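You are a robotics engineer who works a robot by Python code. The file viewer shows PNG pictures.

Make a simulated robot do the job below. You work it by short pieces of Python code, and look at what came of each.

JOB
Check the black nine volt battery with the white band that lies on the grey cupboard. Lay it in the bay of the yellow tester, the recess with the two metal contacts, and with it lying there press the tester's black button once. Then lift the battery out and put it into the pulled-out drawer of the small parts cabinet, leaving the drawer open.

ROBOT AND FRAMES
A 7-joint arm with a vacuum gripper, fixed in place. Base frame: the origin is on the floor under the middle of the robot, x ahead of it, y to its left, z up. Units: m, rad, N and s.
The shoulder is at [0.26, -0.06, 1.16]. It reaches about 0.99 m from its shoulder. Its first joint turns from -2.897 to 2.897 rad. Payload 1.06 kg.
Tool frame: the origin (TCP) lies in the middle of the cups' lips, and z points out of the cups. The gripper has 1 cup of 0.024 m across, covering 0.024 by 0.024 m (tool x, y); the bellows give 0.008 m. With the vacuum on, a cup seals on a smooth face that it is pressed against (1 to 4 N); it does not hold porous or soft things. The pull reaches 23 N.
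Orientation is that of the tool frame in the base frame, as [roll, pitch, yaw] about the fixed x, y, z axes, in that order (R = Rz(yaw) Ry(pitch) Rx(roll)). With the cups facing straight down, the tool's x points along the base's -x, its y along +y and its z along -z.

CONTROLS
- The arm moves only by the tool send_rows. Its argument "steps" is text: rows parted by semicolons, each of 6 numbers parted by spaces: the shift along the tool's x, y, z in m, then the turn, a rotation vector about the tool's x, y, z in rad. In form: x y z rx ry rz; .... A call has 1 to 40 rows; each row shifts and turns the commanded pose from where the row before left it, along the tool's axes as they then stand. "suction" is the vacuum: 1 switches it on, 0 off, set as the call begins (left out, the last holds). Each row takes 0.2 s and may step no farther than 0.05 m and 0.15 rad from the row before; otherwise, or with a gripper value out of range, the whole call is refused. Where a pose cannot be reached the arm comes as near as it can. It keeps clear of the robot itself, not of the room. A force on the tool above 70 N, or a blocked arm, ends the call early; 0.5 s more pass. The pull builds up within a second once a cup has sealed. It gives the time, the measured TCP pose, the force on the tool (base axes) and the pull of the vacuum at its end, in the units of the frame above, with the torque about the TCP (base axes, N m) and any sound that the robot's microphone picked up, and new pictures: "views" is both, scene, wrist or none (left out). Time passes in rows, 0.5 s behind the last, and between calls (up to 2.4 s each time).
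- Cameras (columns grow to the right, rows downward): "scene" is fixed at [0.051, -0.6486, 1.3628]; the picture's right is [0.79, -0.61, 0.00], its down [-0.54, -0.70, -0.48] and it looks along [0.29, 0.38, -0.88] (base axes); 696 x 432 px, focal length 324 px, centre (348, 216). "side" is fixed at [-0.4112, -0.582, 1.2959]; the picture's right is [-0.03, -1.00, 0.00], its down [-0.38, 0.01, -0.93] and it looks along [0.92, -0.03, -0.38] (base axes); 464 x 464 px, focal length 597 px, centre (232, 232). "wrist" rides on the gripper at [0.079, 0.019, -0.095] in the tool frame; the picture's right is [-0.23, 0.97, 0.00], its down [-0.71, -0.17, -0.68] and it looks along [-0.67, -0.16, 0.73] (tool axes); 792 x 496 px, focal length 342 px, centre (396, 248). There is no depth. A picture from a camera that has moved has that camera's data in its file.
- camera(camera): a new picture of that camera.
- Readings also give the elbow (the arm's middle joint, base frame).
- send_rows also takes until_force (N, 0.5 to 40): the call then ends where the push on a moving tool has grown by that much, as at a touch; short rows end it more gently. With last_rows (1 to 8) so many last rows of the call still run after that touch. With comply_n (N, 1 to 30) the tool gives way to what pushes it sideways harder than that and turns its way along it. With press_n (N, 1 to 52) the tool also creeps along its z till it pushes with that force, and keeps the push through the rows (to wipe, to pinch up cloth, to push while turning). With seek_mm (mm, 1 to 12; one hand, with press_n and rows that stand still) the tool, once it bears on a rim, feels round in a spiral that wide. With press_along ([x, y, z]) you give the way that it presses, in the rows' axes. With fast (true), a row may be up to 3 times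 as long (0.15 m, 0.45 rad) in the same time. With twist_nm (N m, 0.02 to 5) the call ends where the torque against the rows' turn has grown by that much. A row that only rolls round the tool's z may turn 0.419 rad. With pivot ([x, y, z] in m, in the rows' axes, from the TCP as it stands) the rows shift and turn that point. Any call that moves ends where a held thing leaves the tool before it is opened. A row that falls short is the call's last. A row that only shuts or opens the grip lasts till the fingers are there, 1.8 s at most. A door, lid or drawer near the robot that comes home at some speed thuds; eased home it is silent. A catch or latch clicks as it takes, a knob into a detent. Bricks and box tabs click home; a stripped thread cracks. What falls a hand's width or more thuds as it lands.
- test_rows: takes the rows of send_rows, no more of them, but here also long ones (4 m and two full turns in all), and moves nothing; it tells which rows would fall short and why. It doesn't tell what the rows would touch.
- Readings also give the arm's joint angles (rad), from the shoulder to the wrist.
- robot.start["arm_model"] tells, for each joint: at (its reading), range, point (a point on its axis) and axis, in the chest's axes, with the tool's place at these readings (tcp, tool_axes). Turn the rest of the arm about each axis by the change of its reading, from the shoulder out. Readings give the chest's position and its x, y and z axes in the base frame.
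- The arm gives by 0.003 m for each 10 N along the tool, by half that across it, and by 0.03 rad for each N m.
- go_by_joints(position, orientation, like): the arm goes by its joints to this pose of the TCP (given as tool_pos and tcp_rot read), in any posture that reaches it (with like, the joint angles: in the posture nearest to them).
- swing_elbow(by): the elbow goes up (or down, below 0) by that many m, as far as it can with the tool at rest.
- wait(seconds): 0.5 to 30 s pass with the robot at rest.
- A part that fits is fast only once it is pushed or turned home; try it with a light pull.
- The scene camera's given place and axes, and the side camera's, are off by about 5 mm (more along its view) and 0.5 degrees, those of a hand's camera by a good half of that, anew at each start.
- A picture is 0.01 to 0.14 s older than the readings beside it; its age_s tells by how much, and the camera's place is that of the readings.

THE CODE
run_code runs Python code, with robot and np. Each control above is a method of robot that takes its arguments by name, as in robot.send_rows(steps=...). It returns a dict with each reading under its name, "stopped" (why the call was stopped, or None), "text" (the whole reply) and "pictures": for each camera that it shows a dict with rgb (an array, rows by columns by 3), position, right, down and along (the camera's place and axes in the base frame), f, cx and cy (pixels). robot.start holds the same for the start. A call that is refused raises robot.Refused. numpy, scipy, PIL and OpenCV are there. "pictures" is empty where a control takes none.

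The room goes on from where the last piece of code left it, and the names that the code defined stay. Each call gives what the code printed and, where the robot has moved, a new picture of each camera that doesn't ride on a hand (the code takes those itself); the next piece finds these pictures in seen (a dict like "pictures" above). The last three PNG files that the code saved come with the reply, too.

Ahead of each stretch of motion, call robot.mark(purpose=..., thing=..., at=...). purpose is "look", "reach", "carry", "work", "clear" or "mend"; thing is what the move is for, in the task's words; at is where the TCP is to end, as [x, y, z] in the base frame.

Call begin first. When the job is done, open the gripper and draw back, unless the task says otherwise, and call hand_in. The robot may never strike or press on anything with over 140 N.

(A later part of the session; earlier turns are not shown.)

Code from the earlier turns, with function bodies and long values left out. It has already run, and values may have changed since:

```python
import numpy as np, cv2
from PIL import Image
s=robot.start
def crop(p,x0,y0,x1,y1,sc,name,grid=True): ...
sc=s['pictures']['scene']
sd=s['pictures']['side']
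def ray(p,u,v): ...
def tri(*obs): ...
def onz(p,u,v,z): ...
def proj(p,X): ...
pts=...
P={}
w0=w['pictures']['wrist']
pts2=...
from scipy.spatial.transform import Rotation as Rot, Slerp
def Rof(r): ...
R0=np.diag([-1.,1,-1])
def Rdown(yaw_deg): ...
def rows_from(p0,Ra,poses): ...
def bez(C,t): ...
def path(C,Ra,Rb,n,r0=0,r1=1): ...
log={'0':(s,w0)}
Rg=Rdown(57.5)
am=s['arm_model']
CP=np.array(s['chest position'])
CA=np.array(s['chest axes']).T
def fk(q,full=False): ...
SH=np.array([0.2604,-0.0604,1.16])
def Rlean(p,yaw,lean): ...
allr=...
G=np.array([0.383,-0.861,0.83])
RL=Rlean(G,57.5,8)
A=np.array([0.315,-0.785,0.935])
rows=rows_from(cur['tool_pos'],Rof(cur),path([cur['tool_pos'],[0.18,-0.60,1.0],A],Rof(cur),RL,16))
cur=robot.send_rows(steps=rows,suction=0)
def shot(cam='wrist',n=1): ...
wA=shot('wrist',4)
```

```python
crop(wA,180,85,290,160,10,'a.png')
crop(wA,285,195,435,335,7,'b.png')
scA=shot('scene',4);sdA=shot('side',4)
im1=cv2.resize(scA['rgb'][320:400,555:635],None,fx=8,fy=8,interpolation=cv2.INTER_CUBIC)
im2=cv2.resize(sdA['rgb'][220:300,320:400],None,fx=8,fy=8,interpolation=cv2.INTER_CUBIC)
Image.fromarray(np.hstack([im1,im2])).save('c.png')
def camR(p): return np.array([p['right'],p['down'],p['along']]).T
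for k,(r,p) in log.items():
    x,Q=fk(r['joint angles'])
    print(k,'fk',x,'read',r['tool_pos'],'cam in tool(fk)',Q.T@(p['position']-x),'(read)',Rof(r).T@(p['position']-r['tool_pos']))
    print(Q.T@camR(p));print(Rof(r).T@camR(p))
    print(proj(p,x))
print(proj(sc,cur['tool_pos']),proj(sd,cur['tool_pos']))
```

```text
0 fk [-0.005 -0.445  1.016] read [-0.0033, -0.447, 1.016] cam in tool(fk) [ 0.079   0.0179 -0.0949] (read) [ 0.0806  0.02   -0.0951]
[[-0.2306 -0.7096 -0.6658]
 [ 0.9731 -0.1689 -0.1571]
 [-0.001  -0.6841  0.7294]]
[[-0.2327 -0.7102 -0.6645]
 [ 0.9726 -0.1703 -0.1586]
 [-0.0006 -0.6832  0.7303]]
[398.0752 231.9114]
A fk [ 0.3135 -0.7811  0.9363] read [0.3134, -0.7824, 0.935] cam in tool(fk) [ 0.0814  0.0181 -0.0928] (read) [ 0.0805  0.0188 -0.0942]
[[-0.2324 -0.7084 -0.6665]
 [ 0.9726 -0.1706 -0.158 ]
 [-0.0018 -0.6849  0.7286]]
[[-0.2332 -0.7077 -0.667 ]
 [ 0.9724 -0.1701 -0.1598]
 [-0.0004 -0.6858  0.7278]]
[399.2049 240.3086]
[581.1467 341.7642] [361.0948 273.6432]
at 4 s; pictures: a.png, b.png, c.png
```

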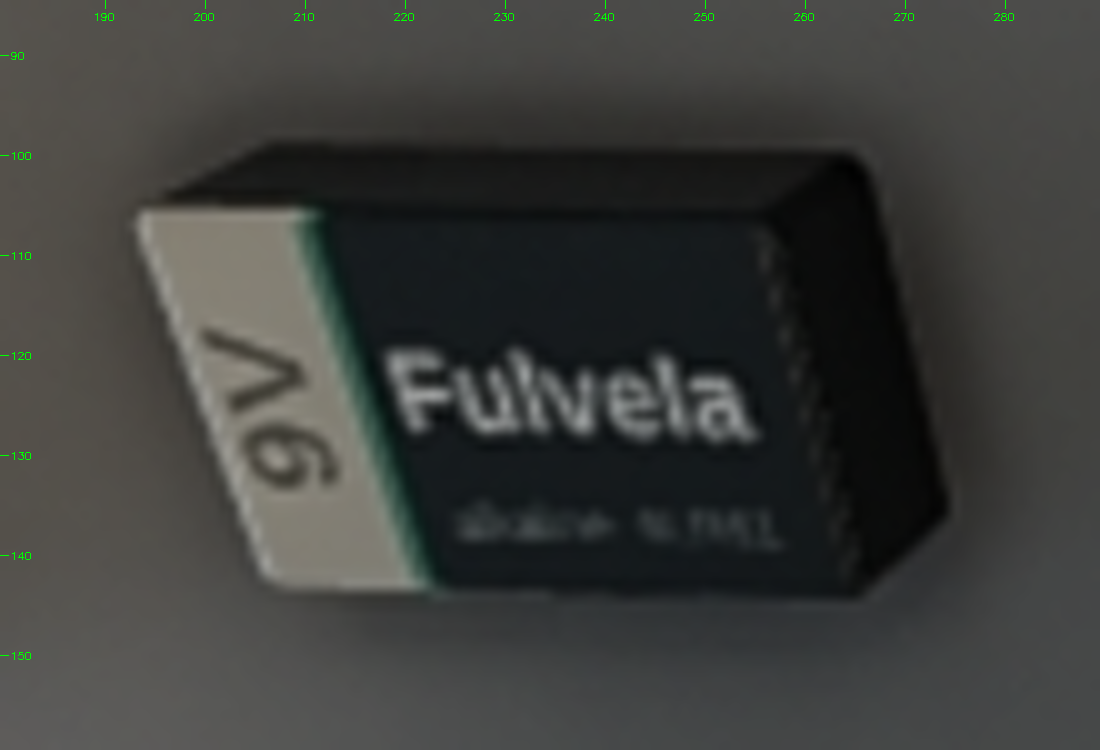

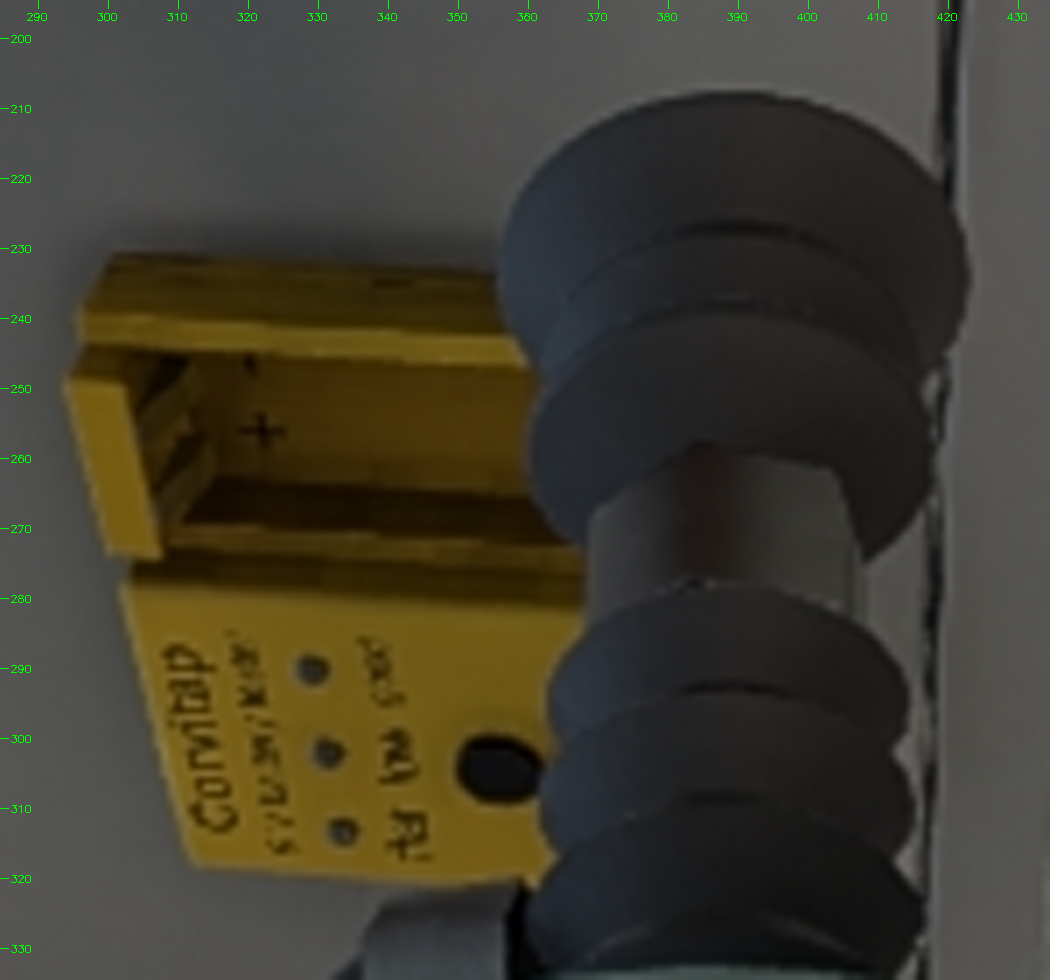

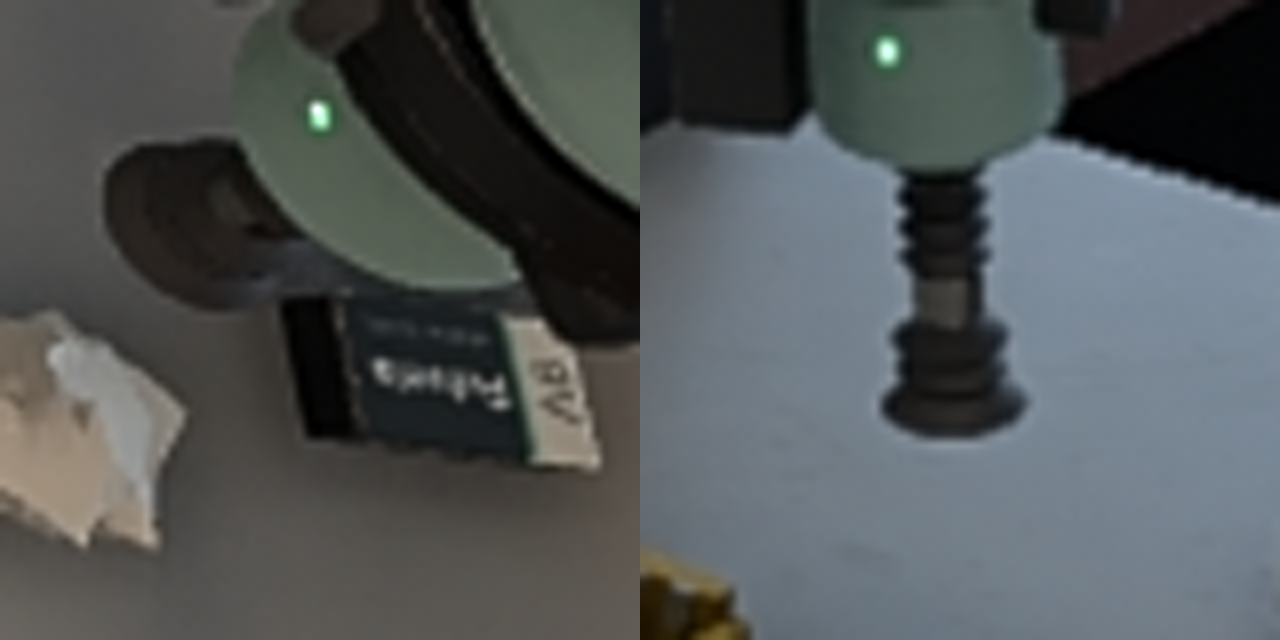

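```python
from scipy.optimize import least_squares
tC=np.array([0.079,0.019,-0.095])
RC=np.array([[-0.2322,-0.7090,-0.6660],[0.9727,-0.1700,-0.1584],[-0.0009,-0.6845,0.7290]]);U_,_,V_=np.linalg.svd(RC);RC=U_@V_
def orth(M): U,_,V=np.linalg.svd(M);return U@V
def toolpose(r,p):
    Q1=orth(camR(p))@RC.T;x1=np.array(p['position'])-Q1@tC
    Q2=Rof(r);x2=np.array(r['tool_pos'])
    return 0.6*x1+0.4*x2,orth(0.6*Q1+0.4*Q2)
OBS={'sc':{},'sd':{},'0':{},'A':{}}
for k,(a,b) in {**pts,**pts2}.items():
    if k in('paper','dBL'):continue
    OBS['sc'][k]=a;OBS['sd'][k]=b
OBS['0']={'red':(202.8,398.5),'bBR':(204.7,375.8),'bBL':(219.7,378.8),'bFL':(224.7,368),'bFR':(210,365),'bayFR':(284,363.3)}
OBS['A']={'bBR':(193,105.5),'bBL':(206.5,143.2),'bFL':(265,144),'bFR':(255.5,106.5),'l3':(329.2,290.1),'l2':(331.4,302),'l1':(333.6,313.3),'btn':(355.8,304.7),'tBR':(301.6,277.8),'tBL':(312,318.2),'plus':(322,256),'red':(101.3,134.5)}
CUP=[('sc','A',(578.5,347.7)),('sd','A',(358.8,270.2)),('sd','0',(42,362.5))]
CUPW=(389.4,233.5)
PLANES=[['tFL','tBL','tBR','tFR','l1','l2','l3'],['bFL','bBL','bBR','bFR'],['dFL','dFR','dBR']]
KNOWNZ={}
def ba(verbose=True):
    global CAM,PT,TP,MOUNT
    views=[k for k in OBS if k not in('sc','sd')]
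    names=sorted({n for o in OBS.values() for n in o})
    TP0={k:toolpose(*log[k]) for k in views}
    def unpack(x):
        cams={};tp={}
        for i,(k,p) in enumerate([('sc',sc),('sd',sd)]):
            e=x[7*i:7*i+7];cams[k]=(np.array(p['position'])+e[:3],orth(camR(p))@Rot.from_rotvec(e[3:6]).as_matrix(),p['f'],p['cx'],p['cy'],e[6])
        e=x[14:21];mt=tC+e[:3];mR=RC@Rot.from_rotvec(e[3:6]).as_matrix()
        cams['tool']=(mt,mR,341.9,396,248,e[6])
        for i,k in enumerate(views):
            d=x[21+6*i:27+6*i];t=TP0[k][0]+d[:3];Q=TP0[k][1]@Rot.from_rotvec(d[3:]).as_matrix();tp[k]=(t,Q)
            cams[k]=(t+Q@mt,Q@mR,341.9,396,248,e[6])
        X=x[21+6*len(views):].reshape(-1,3)
        return cams,dict(zip(names,X)),tp
    sig=np.r_[[.005]*3,[.007]*3,.03,[.005]*3,[.007]*3,.03,[.003]*3,[.004]*3,.03,np.tile([.0005]*3+[.001]*3,len(views))]
    def res(x):
        cams,X,tp=unpack(x);r=[x[:len(sig)]/sig]
        for k,o in OBS.items():
            for n,uv in o.items(): r.append((pj(cams[k],X[n])-uv)/0.6)
        for c,k,uv in CUP: r.append((pj(cams[c],tp[k][0])-uv)/1.0)
        r.append((pj(cams['tool'],np.zeros(3))-CUPW)/np.array([0.5,1.5]))
        for pl in PLANES:
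            z=np.array([X[n][2] for n in pl if n in X]);r.append((z-z.mean())/0.0004)
        for n,z in KNOWNZ.items(): r.append([(X[n][2]-z)/0.001])
        return np.concatenate(r)
    x0=np.r_[np.zeros(len(sig)),np.concatenate([P.get(n,np.array([.42,-.75,.83])) for n in names])]
    so=least_squares(res,x0,loss='soft_l1',f_scale=2,x_scale=0.003)
    CAM,PT,TP=unpack(so.x);P.update(PT)
    if verbose:
        print('cost',so.cost);print(so.x[:21].reshape(3,7));print(so.x[21:len(sig)].reshape(-1,6))
        for n in names: print(n,PT[n],{k:np.round(pj(CAM[k],PT[n])-o[n],1).tolist() for k,o in OBS.items() if n in o})
def pj(c,X):
    d=(np.array(X)-c[0])@c[1];n=d[...,:2]/d[...,2:];n=n*(1+c[5]*(n**2).sum(-1,keepdims=True))
    return n*c[2]+np.array([c[3]-.5,c[4]-.5])
def cray(c,u,v):
    m=(np.array([u,v])-[c[3]-.5,c[4]-.5])/c[2];n=m.copy()
    for i in range(10): n=m/(1+c[5]*(n@n))
    d=c[1]@np.r_[n,1];return c[0],d/np.linalg.norm(d)
def bz(c,u,v,z):
    o,d=cray(c,u,v);return o+d*(z-o[2])/d[2]
ba()
def rect(a,b,c,d):
    ax=(b-a+c-d)/2;wd=(d-a+c-b)/2
    print('centre',(a+b+c+d)/4,'len',np.linalg.norm(ax),'wid',np.linalg.norm(wd),'ang',np.degrees(np.arctan2(ax[1],ax[0])),np.degrees(np.arctan2(wd[1],wd[0]))+90)
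rect(*[PT[k] for k in['bFL','bBL','bBR','bFR']]);rect(*[PT[k] for k in['tFL','tBL','tBR','tFR']])
```

```text
cost 11.93089273144258
[[ 0.0057  0.0018 -0.0015  0.0017  0.0023 -0.0058 -0.0023]
 [ 0.0003 -0.0014  0.0005 -0.0056  0.0028  0.0012  0.007 ]
 [ 0.0012  0.002  -0.0014  0.0028  0.003   0.0015  0.0006]]
[[-0.      0.0001 -0.0001 -0.0003  0.0002 -0.0001]
 [-0.     -0.0001  0.0002  0.     -0.0001  0.0001]]
bBL [ 0.4261 -0.8754  0.8179] {'sc': [0.3, 0.4], 'sd': [-0.6, 0.0], '0': [-0.1, -0.2], 'A': [0.0, 0.1]}
bBR [ 0.4078 -0.8932  0.8181] {'sc': [0.1, 0.1], 'sd': [-0.1, 0.2], '0': [0.1, -0.6], 'A': [-0.1, 0.1]}
bFL [ 0.3951 -0.8453  0.8179] {'sc': [-0.5, -0.0], 'sd': [0.1, -0.3], '0': [0.1, 0.6], 'A': [-0.1, -0.1]}
bFR [ 0.3771 -0.8627  0.8179] {'sc': [0.0, -1.0], 'sd': [0.9, -0.4], '0': [-0.1, -0.1], 'A': [0.2, -0.1]}
bayFR [ 0.4027 -0.7365  0.8177] {'sc': [-0.1, -0.1], 'sd': [0.3, -0.2], '0': [0.1, -0.1]}
btn [ 0.4624 -0.7037  0.8274] {'sc': [0.2, 0.0], 'sd': [0.0, 0.2], 'A': [0.1, 0.1]}
cabFRb [ 0.6596 -0.7365  0.8068] {'sc': [-0.0, -0.0], 'sd': [0.0, 0.0]}
dBR [ 0.6708 -0.7325  0.8741] {'sc': [-0.0, -0.3], 'sd': [0.2, 0.3]}
dFL [ 0.6454 -0.5881  0.8741] {'sc': [-0.0, 0.1], 'sd': [-0.0, -0.2]}
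dFR [ 0.5855 -0.6467  0.8741] {'sc': [0.1, 0.2], 'sd': [-0.3, -0.1]}
dFRb [ 0.5862 -0.647   0.8141] {'sc': [-0.1, -0.1], 'sd': [0.1, 0.0]}
l1 [ 0.4906 -0.709   0.8257] {'sc': [-0.1, -0.1], 'sd': [-0.2, 0.2], 'A': [-0.1, -0.1]}
l2 [ 0.4794 -0.7202  0.8257] {'sc': [-0.0, -0.2], 'sd': [-0.1, 0.2], 'A': [-0.1, -0.1]}
l3 [ 0.4683 -0.7311  0.8257] {'sc': [0.1, 0.1], 'sd': [-0.2, 0.2], 'A': [-0.1, 0.0]}
plus [ 0.4566 -0.7542  0.8075] {'sc': [0.1, -0.0], 'sd': [-0.1, -0.0], 'A': [0.0, -0.0]}
red [ 0.461  -0.9259  0.8347] {'sc': [0.0, -0.1], 'sd': [-0.2, 0.2], '0': [0.0, 0.2], 'A': [-0.0, -0.1]}
tBL [ 0.5141 -0.7184  0.8256] {'sc': [-0.4, 0.0], 'sd': [0.1, -0.4], 'A': [-0.1, -0.0]}
tBR [ 0.4759 -0.7563  0.8255] {'sc': [0.5, 0.5], 'sd': [0.3, 0.4], 'A': [0.3, 0.6]}
tFL [ 0.4685 -0.6736  0.8256] {'sc': [-0.2, 0.2], 'sd': [-0.0, -0.5]}
tFR [ 0.4293 -0.7108  0.8257] {'sc': [0.1, -0.1], 'sd': [0.0, 0.2]}
centre [ 0.4015 -0.8691  0.8179] len 0.043242001105110076 wid 0.025264515408677714 ang -44.531695753533896 -45.775467003725765
centre [ 0.4719 -0.7148  0.8256] len 0.06452462157294168 wid 0.05388565941225457 ang -44.387729531355724 -45.805824893209774
at 4 s; pictures: none, as the robot has not moved
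```

```python
G=np.array([0.4015,-0.869,0.818])
for lean in [8,9,9.5,10,10.5,11,12]:
    RL=Rlean(G,57.5,lean)
    allr=rows_from(cur['tool_pos'],Rof(cur),[(G-0.03*RL[:,2],RL),(G,RL),(G+0.005*RL[:,2],RL)])
    W=G-0.198*RL[:,2]
    print(lean,np.linalg.norm(W-SH),robot.test_rows(steps=allr)['text'])
# max wrist reach in the model
from scipy.optimize import minimize
for q5 in [0,-0.5,-1,-1.57,-2.5,0.5,1,1.57]:
    best=max((np.linalg.norm(fk([1.5,1,0,q4,q5,0.7,-2],True)[2][5]-SH),q4) for q4 in np.linspace(0.035,0.9,60))
    print(q5,best)
```

```text
8 0.8065728612943202 would fall short: row 1, 2, 3 (row 1: the arm is stretched; short by 0.007 m and 0.0 rad; no clear posture reaches the last pose from here; it does with the tool turned by [-0.506, -0.122, 0.0] rad about the base axes)
9 0.8033047072259539 would fall short: row 2, 3 (row 2: the arm is stretched; short by 0.01 m and 0.0 rad; no clear posture reaches the last pose from here; it does with the tool turned by [-0.506, -0.122, 0.0] rad about the base axes)
9.5 0.8016787244556385 would fall short: row 2, 3 (row 2: the arm is stretched; short by 0.009 m and 0.0 rad; no clear posture reaches the last pose from here; it does with the tool turned by [-0.506, -0.122, 0.0] rad about the base axes)
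10 0.8000583475899321 every row is in reach
10.5 0.7984437345317584 every row is in reach
11 0.79683504365029 every row is in reach
12 0.7936360641270037 every row is in reach
0 (np.float64(0.78687197208093), np.float64(0.19627118644067795))
-0.5 (np.float64(0.7910983586621407), np.float64(0.28423728813559324))
-1 (np.float64(0.7952292277297821), np.float64(0.35754237288135593))
-1.57 (np.float64(0.7972741862110609), np.float64(0.38686440677966105))
-2.5 (np.float64(0.7923625458654229), np.float64(0.31355932203389825))
0.5 (np.float64(0.7841356553677714), np.float64(0.10830508474576271))
1 (np.float64(0.7830839298019893), np.float64(0.049661016949152544))
1.57 (np.float64(0.7828672457224943), np.float64(0.035))
at 4 s; pictures: scene, side
```

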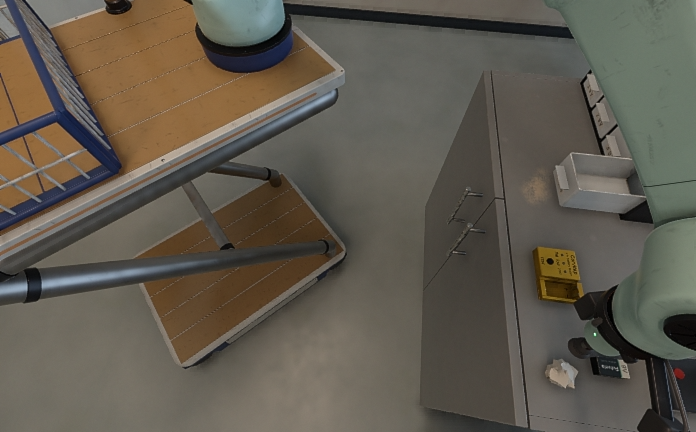

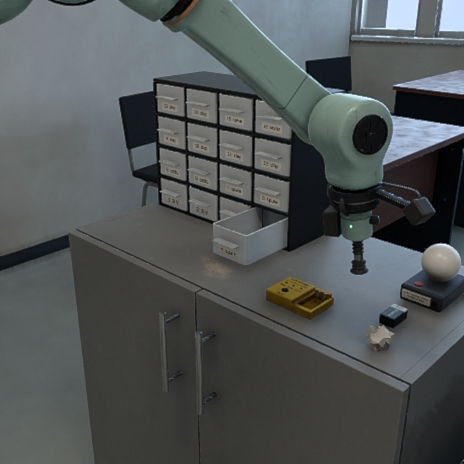

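```python
eL=np.array([np.cos(np.radians(-44.8)),np.sin(np.radians(-44.8)),0]);eW=np.array([-eL[1],eL[0],0]);eZ=np.array([0,0,1.])
Gp=G-0.004*eL
RL=Rlean(G,58,13.5)
B=Gp+[-0.0005,0.003,0.035]
p0,Q0=TP['A']
rows=rows_from(p0,Q0,path([p0,B+[-0.015,0.018,0.04],B],Q0,RL,8))
print(robot.test_rows(steps=rows)['text'])
robot.mark(purpose='reach',thing='black nine volt battery with the white band',at=Gp.tolist())
cur=robot.send_rows(steps=rows)
print(cur['text']);print(B,Rot.from_matrix(RL).as_euler('xyz'))
wB=shot('wrist',4);log['B']=(cur,wB)
print(toolpose(cur,wB),fk(cur['joint angles'])[0])
crop(wB,0,0,792,496,2,'a.png')
```

```text
every row is in reach
time: 6.2
tool_pos: [0.4004, -0.8618, 0.8514]
tcp_rot: [-2.986, -0.174, -2.13]
force: [-0.3, -0.9, -0.6]
torque: [0.0, 0.02, 0.03]
pull: 0.1
joint angles: [1.431, 1.415, 0.365, 0.707, -0.485, 0.84, -2.145]
elbow: [0.3346, -0.4665, 1.1846]
joints allow a turn about the tool's z of: [5.411, -1.047]
chest position: [0.2611, -0.0022, 1.1607]
chest axes: [[1.0, 0.0, -0.0008], [0.0, 1.0, 0.0017], [0.0008, -0.0017, 1.0]]
[ 0.3982 -0.8632  0.853 ] [-2.9826 -0.1746 -2.1432]
(array([ 0.3995, -0.8618,  0.8513]), array([[-0.5245, -0.8504,  0.0413],
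       [-0.8337,  0.5032, -0.2274],
       [ 0.1726, -0.1537, -0.9729]])) [ 0.3986 -0.8604  0.8545]
at 6 s; pictures: scene, side, a.png
```

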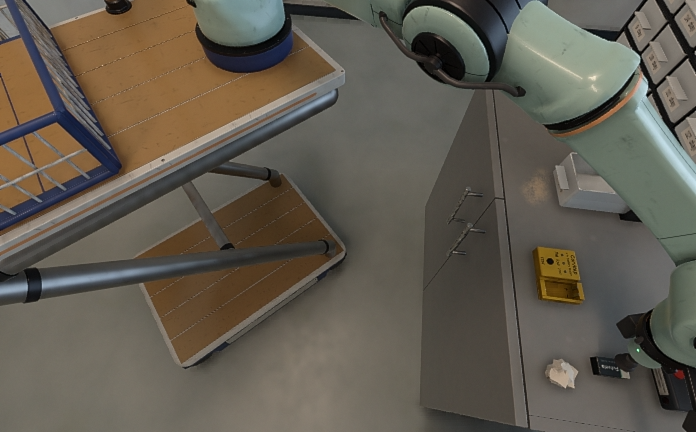

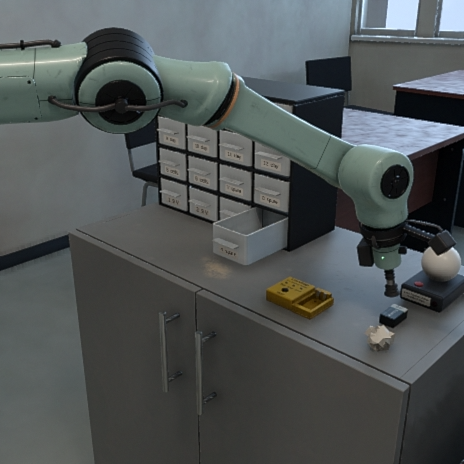

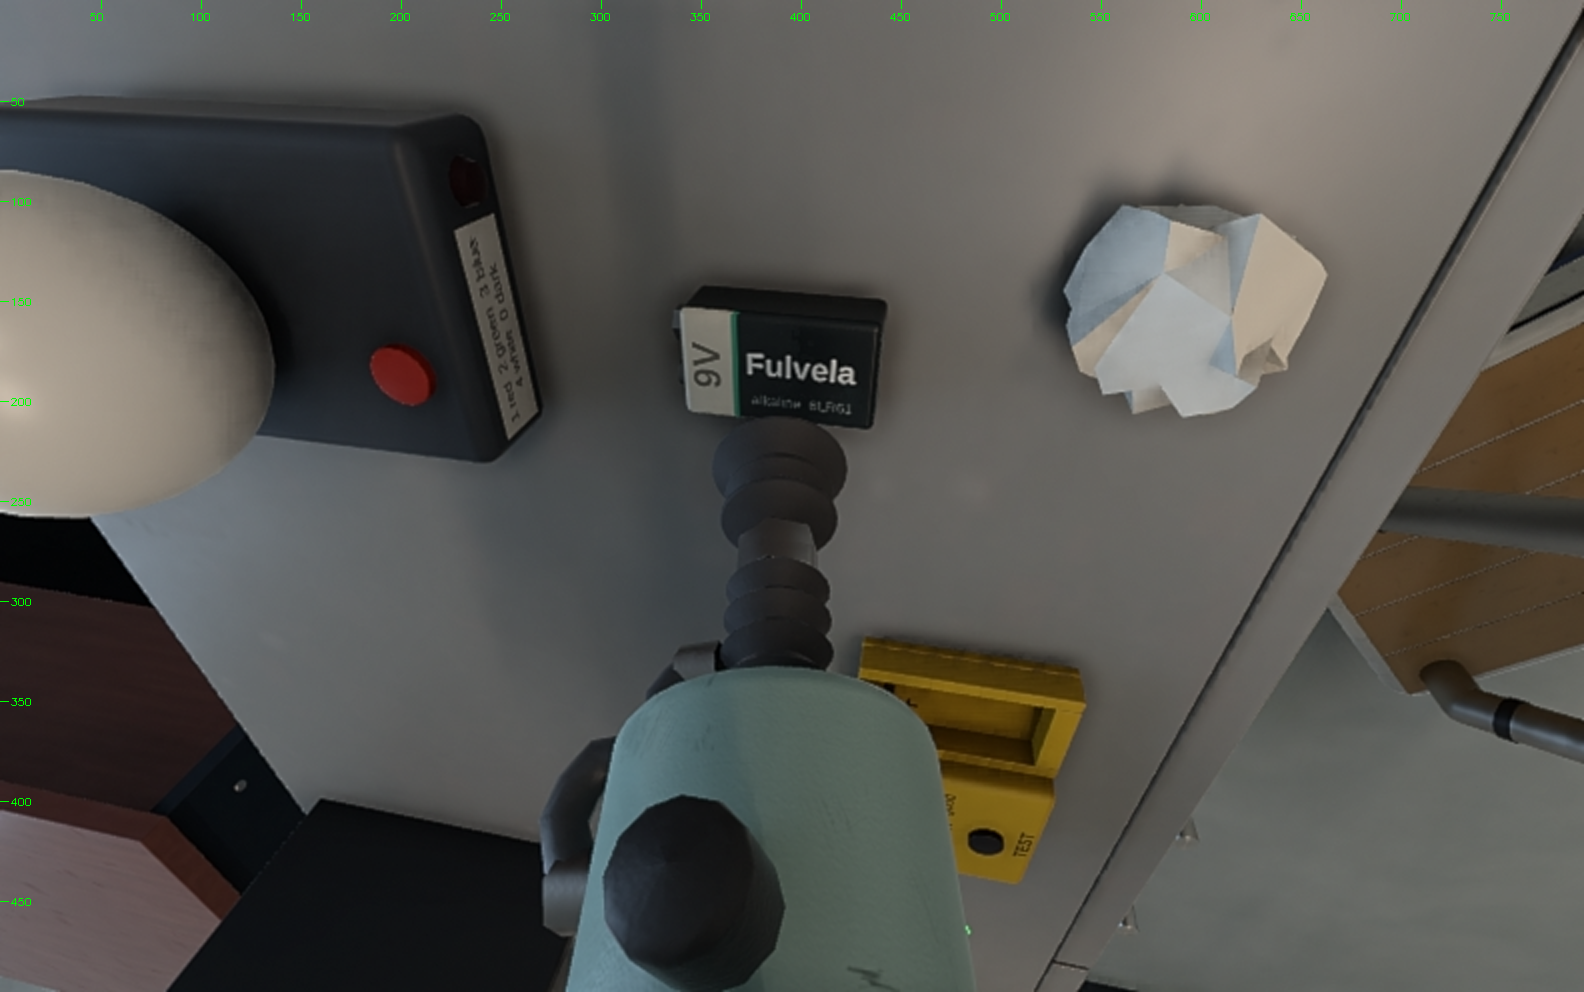

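```python
def bright(p,g=0.6):
    q=dict(p);q['rgb']=(255*(p['rgb']/255.)**g).astype(np.uint8);return q
crop(bright(wB),325,130,455,225,10,'a.png')
crop(bright(wB),420,310,550,450,8,'b.png')
scB=shot('scene',4);sdB=shot('side',4)
im1=cv2.resize(bright(scB)['rgb'][320:400,585:665],None,fx=8,fy=8,interpolation=cv2.INTER_CUBIC)
im2=cv2.resize(bright(sdB)['rgb'][250:330,350:430],None,fx=8,fy=8,interpolation=cv2.INTER_CUBIC)
Image.fromarray(np.hstack([im1,im2])).save('c.png')
def wcam(r,p):
    t,Q=toolpose(r,p);c=CAM['tool'];return (t+Q@c[0],Q@c[1],*c[2:])
cB=wcam(cur,wB)
for k in ['bFL','bBL','bBR','bFR','btn','tFL','tFR','bayFR','plus','red']: print(k,pj(cB,PT[k]))
t=toolpose(cur,wB)[0];print(pj(CAM['sc'],t),pj(CAM['sd'],t))
```

```text
bFL [435.5497 213.8218]
bBL [344.9881 205.4366]
bBR [341.4426 153.4167]
bFR [441.529  161.6383]
btn [494.5668 422.9454]
tFL [512.3859 443.7903]
tFR [533.5645 401.9674]
bayFR [549.2119 353.2261]
plus [455.0752 352.5998]
red [200.874  187.0769]
[624.1902 361.9083] [391.4013 293.0024]
at 6 s; pictures: a.png, b.png, c.png
```

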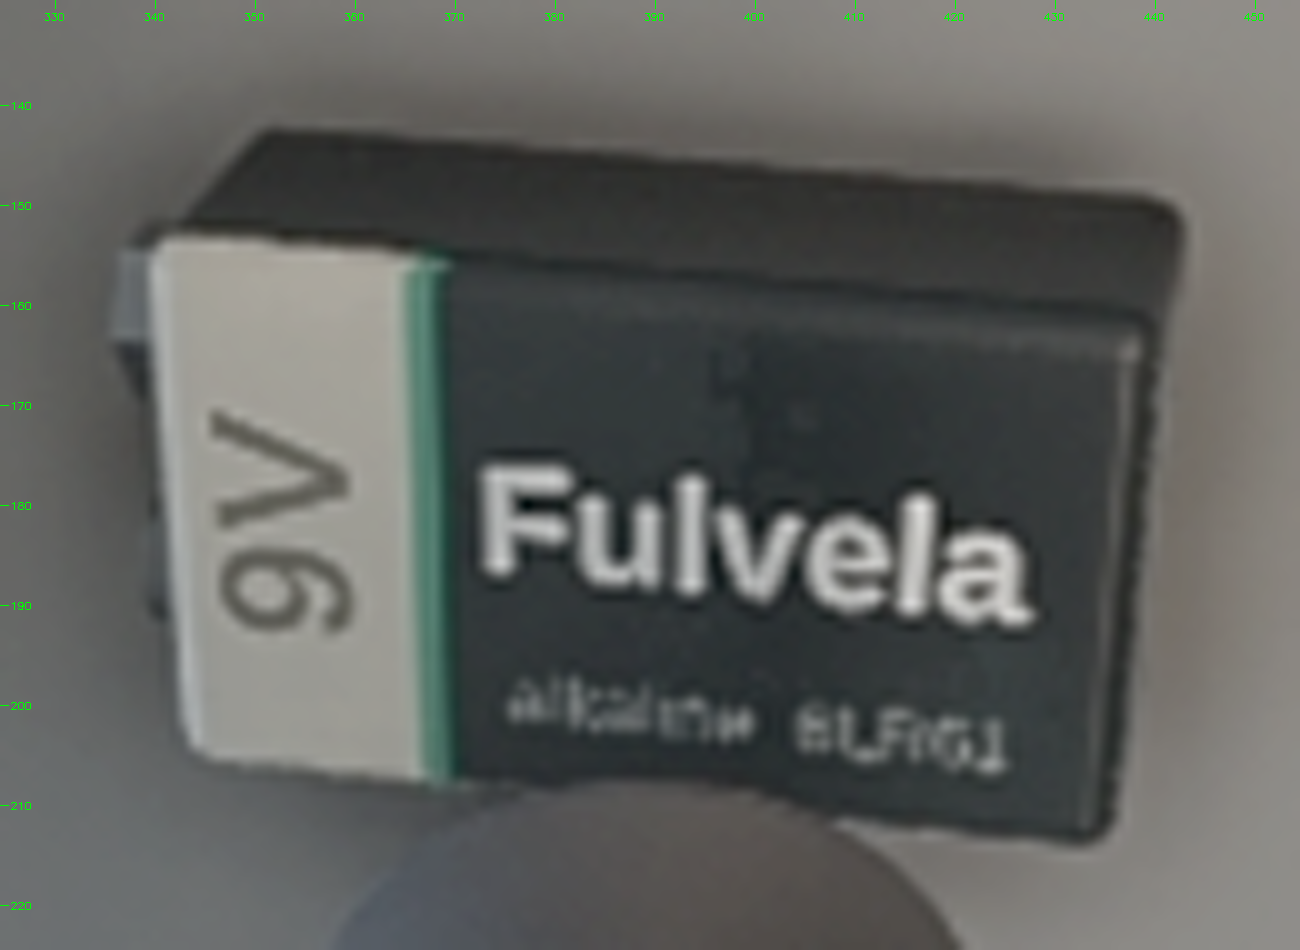

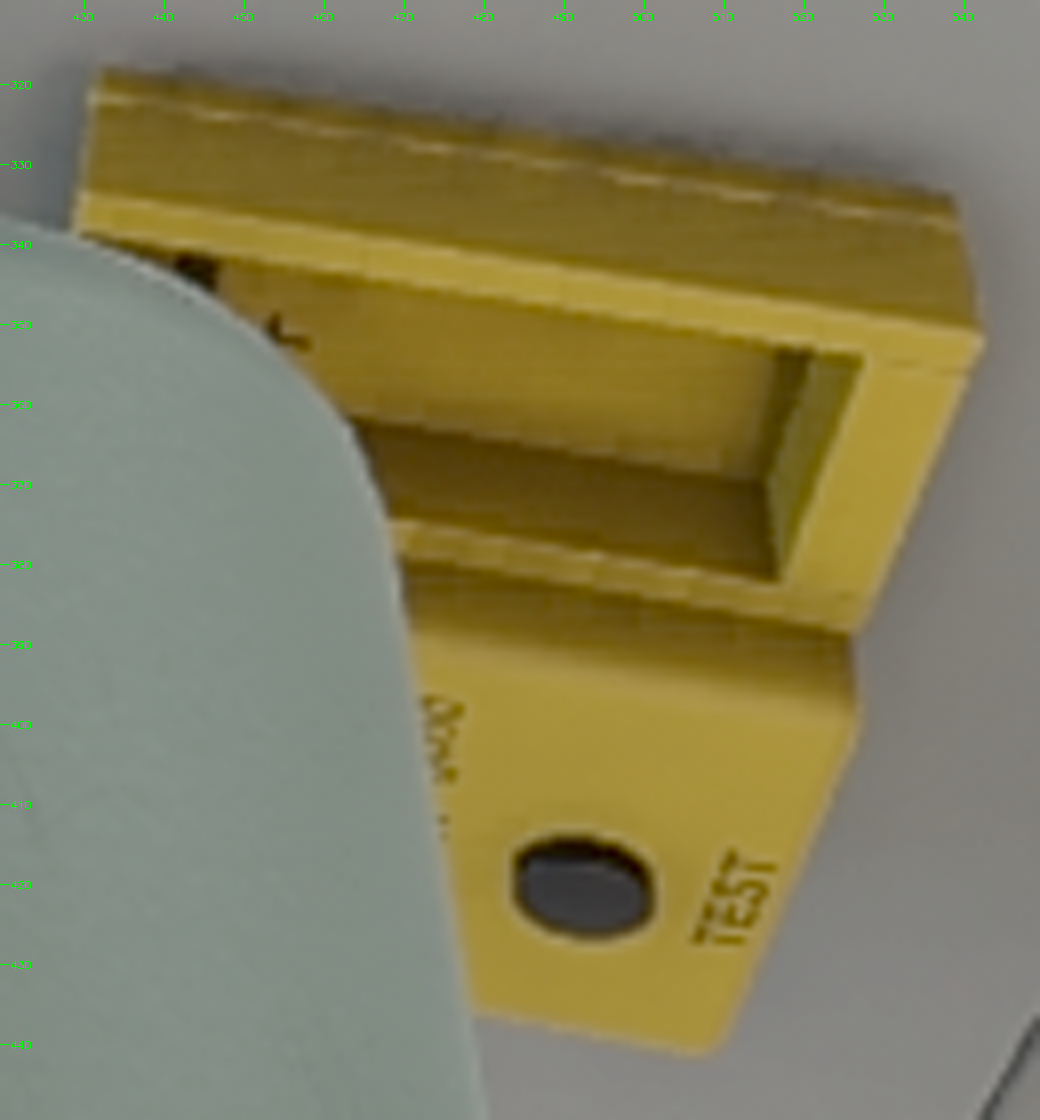

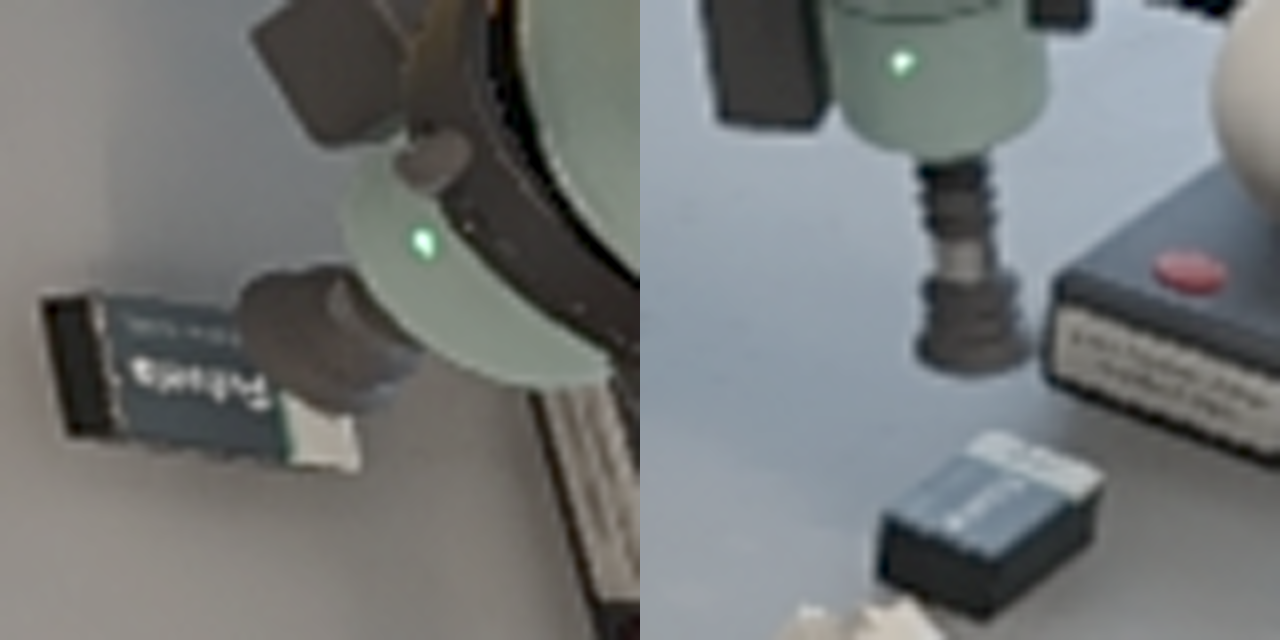

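```python
OBS['B']={'bBR':(339.7,153.2),'bBL':(343.2,205),'bFL':(433.5,213.3),'bFR':(438.3,161.8),'btn':(492.6,421.5),'tFL':(508.7,441.3),'tFR':(527,399.5),'bayFR':(542.6,351),'plus':(454.2,351.8),'red':(201,187.5),
 'bayBR':(429.2,333.2),'inFR':(527.6,354.2),'inFL':(517,382.3),'F0':(373.6,176.7),'a1':(427,191.3),'n9':(351.2,188.8),'Vt':(359.3,178),'botBR':(432.3,317.8)}
OBS['A'].update({'bayBR':(295.2,239),'F0':(218.8,120.3),'a1':(254.7,128),'n9':(206.6,130.2),'Vt':(209.6,122.8),'botBR':(300.7,230.5)})
for k in('sc','sd'): OBS[k].pop('bayFR',None)
OBS['0'].pop('bayFR',None)
CUP+= [('sd','B',(391,292.7)),('sc','B',(624,362.3))]
PLANES[1]+=['F0','a1','n9','Vt'];PLANES.append(['bayFR','bayBR','inFR','inFL'])
ba()
rect(*[PT[k] for k in['bFL','bBL','bBR','bFR']]);rect(*[PT[k] for k in['tFL','tBL','tBR','tFR']])
zb=PT['F0'][2]
rect(*[bz(CAM['B'],*uv,zb-0.0005) for uv in [(435.3,214.3),(343,205.4),(339.2,152.6),(440.5,161)]])
print(TP['B'])
```

```text
cost 17.75806568902137
[[ 0.005   0.0017  0.0007  0.0021  0.0015 -0.0058 -0.0008]
 [-0.0002 -0.0027  0.002  -0.0073  0.0008  0.0007 -0.0007]
 [ 0.0016  0.002  -0.0016  0.0026  0.0034  0.0021  0.0045]]
[[-0.      0.0001 -0.0002 -0.0003  0.0002 -0.0001]
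 [ 0.0002 -0.0002 -0.      0.0001  0.0001  0.0002]
 [-0.0003  0.0001  0.0002 -0.0001 -0.0002 -0.0001]]
F0 [ 0.4046 -0.8765  0.8171] {'A': [0.0, 0.1], 'B': [-0.0, -0.1]}
Vt [ 0.4104 -0.8803  0.8172] {'A': [0.4, -0.4], 'B': [-0.3, 0.2]}
a1 [ 0.3907 -0.8561  0.8172] {'A': [0.4, 0.0], 'B': [-0.2, -0.1]}
bBL [ 0.427  -0.8758  0.817 ] {'sc': [0.4, 0.5], 'sd': [-0.4, 0.0], '0': [-0.1, -0.2], 'A': [-0.2, 0.1], 'B': [0.2, 0.1]}
bBR [ 0.4086 -0.8937  0.8171] {'sc': [0.1, 0.3], 'sd': [-0.0, 0.2], '0': [0.1, -0.7], 'A': [-0.4, 0.0], 'B': [0.2, 0.2]}
bFL [ 0.3957 -0.8456  0.817 ] {'sc': [-0.5, 0.1], 'sd': [0.2, -0.3], '0': [0.1, 0.5], 'A': [-0.1, -0.1], 'B': [0.0, 0.1]}
bFR [ 0.3781 -0.8631  0.8169] {'sc': [0.1, -1.0], 'sd': [0.9, -0.4], '0': [-0.0, -0.2], 'A': [-0.2, 0.1], 'B': [0.3, -0.0]}
bayBR [ 0.4519 -0.7837  0.8157] {'A': [-0.1, 0.1], 'B': [0.1, -0.1]}
bayFR [ 0.4055 -0.7372  0.8157] {'B': [-0.0, 0.0]}
botBR [ 0.4516 -0.7833  0.8029] {'A': [0.0, -0.0], 'B': [-0.0, 0.0]}
btn [ 0.4637 -0.7033  0.8262] {'sc': [0.1, 0.0], 'sd': [-0.0, 0.2], 'A': [-0.0, 0.0], 'B': [0.0, 0.0]}
cabFRb [ 0.6633 -0.7362  0.8043] {'sc': [-0.0, -0.0], 'sd': [0.1, 0.0]}
dBR [ 0.6747 -0.7323  0.8719] {'sc': [-0.1, -0.3], 'sd': [0.3, 0.2]}
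dFL [ 0.6494 -0.587   0.8719] {'sc': [-0.0, 0.2], 'sd': [-0.1, -0.2]}
dFR [ 0.5891 -0.6461  0.8719] {'sc': [0.1, 0.2], 'sd': [-0.3, -0.1]}
dFRb [ 0.5893 -0.6464  0.8119] {'sc': [-0.0, -0.1], 'sd': [0.1, 0.0]}
inFL [ 0.434  -0.7189  0.8157] {'B': [-0.0, 0.0]}
inFR [ 0.414  -0.7389  0.8157] {'B': [-0.0, 0.0]}
l1 [ 0.4928 -0.7086  0.8239] {'sc': [-0.2, -0.2], 'sd': [-0.3, 0.3], 'A': [-0.3, -0.3]}
l2 [ 0.4814 -0.7198  0.8239] {'sc': [-0.2, -0.3], 'sd': [-0.2, 0.3], 'A': [-0.2, -0.3]}
l3 [ 0.4703 -0.7308  0.8239] {'sc': [-0.1, -0.1], 'sd': [-0.3, 0.3], 'A': [-0.2, -0.1]}
n9 [ 0.4173 -0.8793  0.8173] {'A': [0.6, 0.2], 'B': [-0.3, -0.3]}
plus [ 0.4571 -0.7541  0.8068] {'sc': [0.0, 0.2], 'sd': [0.0, -0.1], 'A': [0.3, -0.0], 'B': [-0.2, 0.0]}
red [ 0.4617 -0.926   0.834 ] {'sc': [-0.1, 0.0], 'sd': [-0.2, 0.1], '0': [0.1, 0.3], 'A': [-0.1, 0.1], 'B': [0.0, -0.1]}
tBL [ 0.5163 -0.718   0.8238] {'sc': [-0.5, -0.1], 'sd': [-0.1, -0.3], 'A': [-0.2, -0.2]}
tBR [ 0.4779 -0.7561  0.8237] {'sc': [0.3, 0.3], 'sd': [0.2, 0.5], 'A': [0.2, 0.5]}
tFL [ 0.4709 -0.6734  0.8236] {'sc': [0.0, 0.2], 'sd': [0.0, -0.5], 'B': [0.1, 0.1]}
tFR [ 0.4327 -0.7112  0.8236] {'sc': [0.8, -0.4], 'sd': [0.2, -0.0], 'B': [0.3, 0.0]}
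centre [ 0.4023 -0.8696  0.817 ] len 0.043329533364613836 wid 0.025273328678755126 ang -44.579210206921765 -45.552345401137984
centre [ 0.4745 -0.7147  0.8237] len 0.06367637517780642 wid 0.05393970758217264 ang -44.613119148560955 -45.2869902200913
centre [ 0.4023 -0.8693  0.8166] len 0.04453032964774364 wid 0.025977721041901353 ang -44.636882299606526 -45.33006664950727
(array([ 0.3993, -0.8617,  0.8515]), array([[-0.5244, -0.8505,  0.0413],
       [-0.8338,  0.5031, -0.2272],
       [ 0.1724, -0.1536, -0.973 ]]))
at 6 s; pictures: none, as the robot has not moved
```

```python
eL=np.array([np.cos(np.radians(-44.9)),np.sin(np.radians(-44.9)),0]);eW=np.array([-eL[1],eL[0],0])
G=np.array([0.4023,-0.8694,0.817]);Gp=G-0.0035*eL
p0,Q0=TP['B']
way=[p0+(Gp-p0)*[.45,.45,0]-eZ*0.008,p0+(Gp-p0)*[.85,.85,0]-eZ*0.017,Gp+eZ*0.009,Gp+eZ*0.005]+[Gp+eZ*z for z in np.arange(0.003,-0.0075,-0.0015)]
rows=rows_from(p0,Q0,[(q,Q0) for q in way])
print(robot.test_rows(steps=rows)['text'])
robot.mark(purpose='reach',thing='black nine volt battery with the white band',at=Gp.tolist())
cur=robot.send_rows(steps=rows,suction=1,until_force=4)
print(cur['text'])
wG=shot('wrist',4);log['G']=(cur,wG)
print(toolpose(cur,wG),Gp)
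crop(bright(wG),290,150,490,340,5,'a.png')
sdG=shot('side',4)
crop(bright(sdG),360,270,430,340,10,'b.png')
```

```text
every row is in reach
time: 9.2
tool_pos: [0.3998, -0.8674, 0.8184]
tcp_rot: [-2.988, -0.172, -2.13]
force: [-0.6, 0.7, 0.7]
torque: [0.03, 0.01, -0.01]
pull: 23.1
joint angles: [1.412, 1.552, 0.421, 0.506, -0.527, 0.906, -2.183]
elbow: [0.342, -0.4671, 1.1323]
joints allow a turn about the tool's z of: [5.236, -0.873]
chest position: [0.2612, -0.0009, 1.1587]
chest axes: [[1.0, 0.0, -0.0007], [0.0, 1.0, 0.0008], [0.0007, -0.0008, 1.0]]
stopped in row 10: the force on the tool changed by as much as was asked; the commanded pose now lies on the row's line, as far along as the tool got
(array([ 0.3996, -0.8678,  0.8188]), array([[-0.5244, -0.8505,  0.04  ],
       [-0.8343,  0.5038, -0.224 ],
       [ 0.1703, -0.1508, -0.9738]])) [ 0.3998 -0.8669  0.817 ]
at 9 s; pictures: scene, side, a.png, b.png
```

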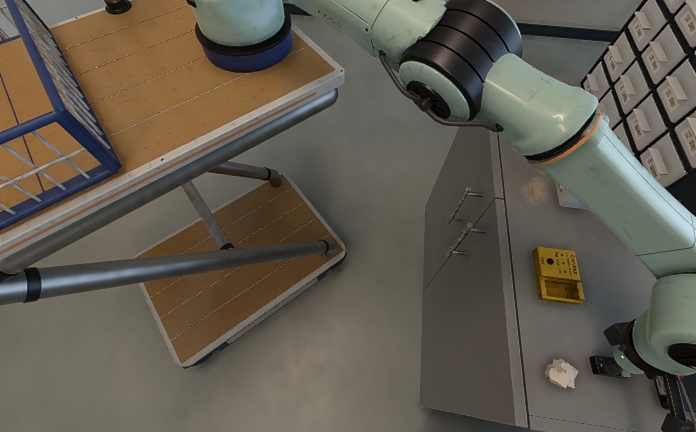

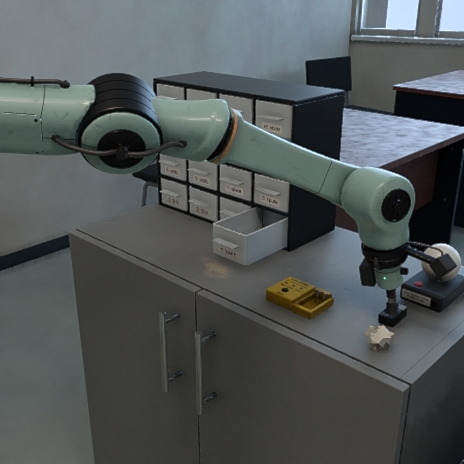

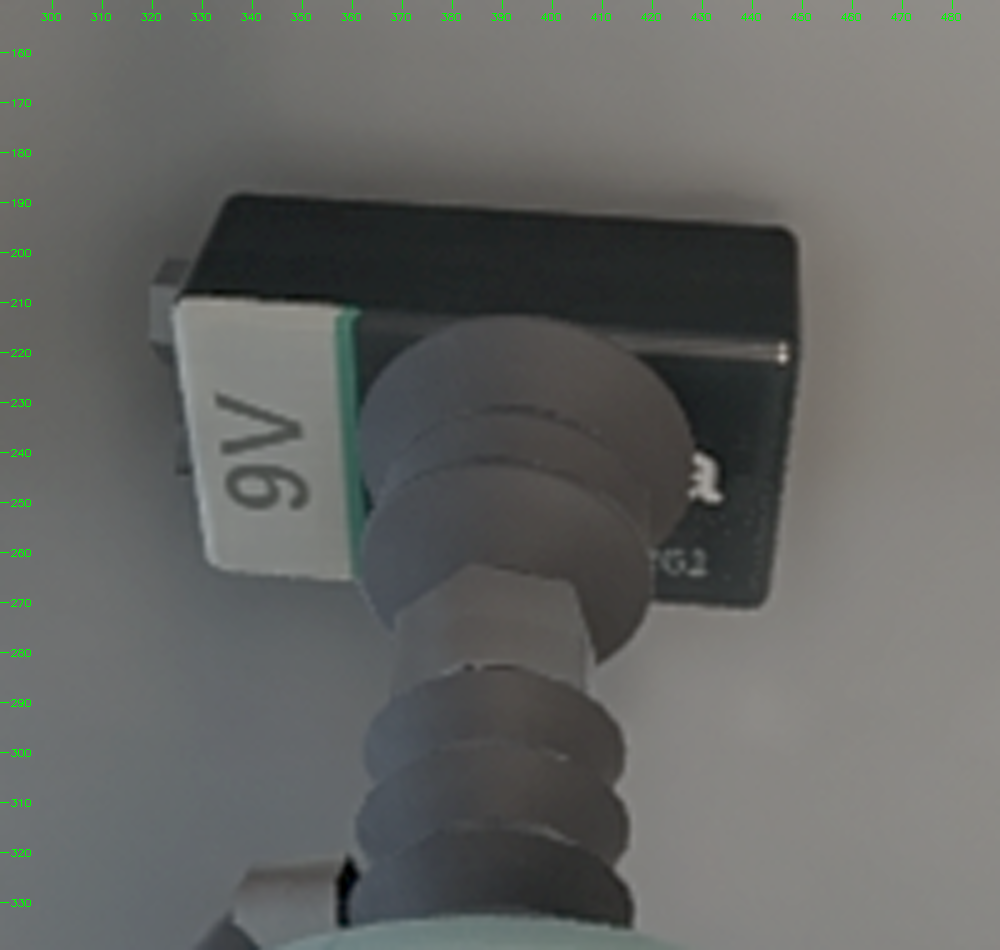

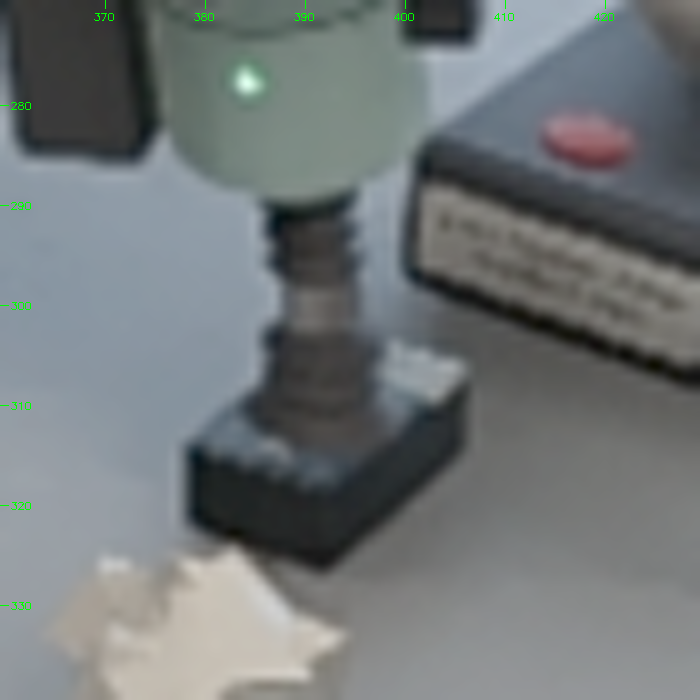

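```python
p0,Q0=toolpose(cur,wG)
H=np.array([0.439,-0.744,0.885]);RH=Rdown(58.3)
rows=rows_from(p0,Q0,path([p0,p0+[0,0.003,0.06],H+[-0.015,-0.05,0.01],H],Q0,RH,11,0.05,1))
print(robot.test_rows(steps=rows)['text'])
robot.mark(purpose='carry',thing='battery to the bay of the yellow tester',at=[0.439,-0.744,0.823])
cur=robot.send_rows(steps=rows)
print(cur['text'])
wH=shot('wrist',6);log['H']=(cur,wH)
print(toolpose(cur,wH))
crop(wH,0,0,792,496,2,'a.png')
crop(bright(wH),300,110,480,290,7,'b.png')
sdH=shot('side',4);scH=shot('scene',4)
crop(bright(sdH),260,245,345,325,12,'c.png')
```

```text
every row is in reach
time: 11.8
tool_pos: [0.4394, -0.744, 0.8849]
tcp_rot: [-3.138, -0.005, -2.128]
force: [-0.4, -0.1, 0.0]
torque: [0.06, 0.0, -0.02]
pull: 23.2
joint angles: [1.381, 1.143, 0.304, 1.197, -0.375, 0.846, -2.012]
elbow: [0.3449, -0.4421, 1.2972]
joints allow a turn about the tool's z of: [5.585, -1.396]
chest position: [0.2612, -0.0011, 1.1587]
chest axes: [[1.0, 0.0, -0.0007], [0.0, 1.0, 0.001], [0.0007, -0.001, 1.0]]
(array([ 0.4395, -0.7429,  0.8848]), array([[-0.5301, -0.8479, -0.0001],
       [-0.8479,  0.5301, -0.0066],
       [ 0.0056, -0.0034, -1.    ]]))
at 12 s; pictures: scene, side, a.png, b.png, c.png
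```

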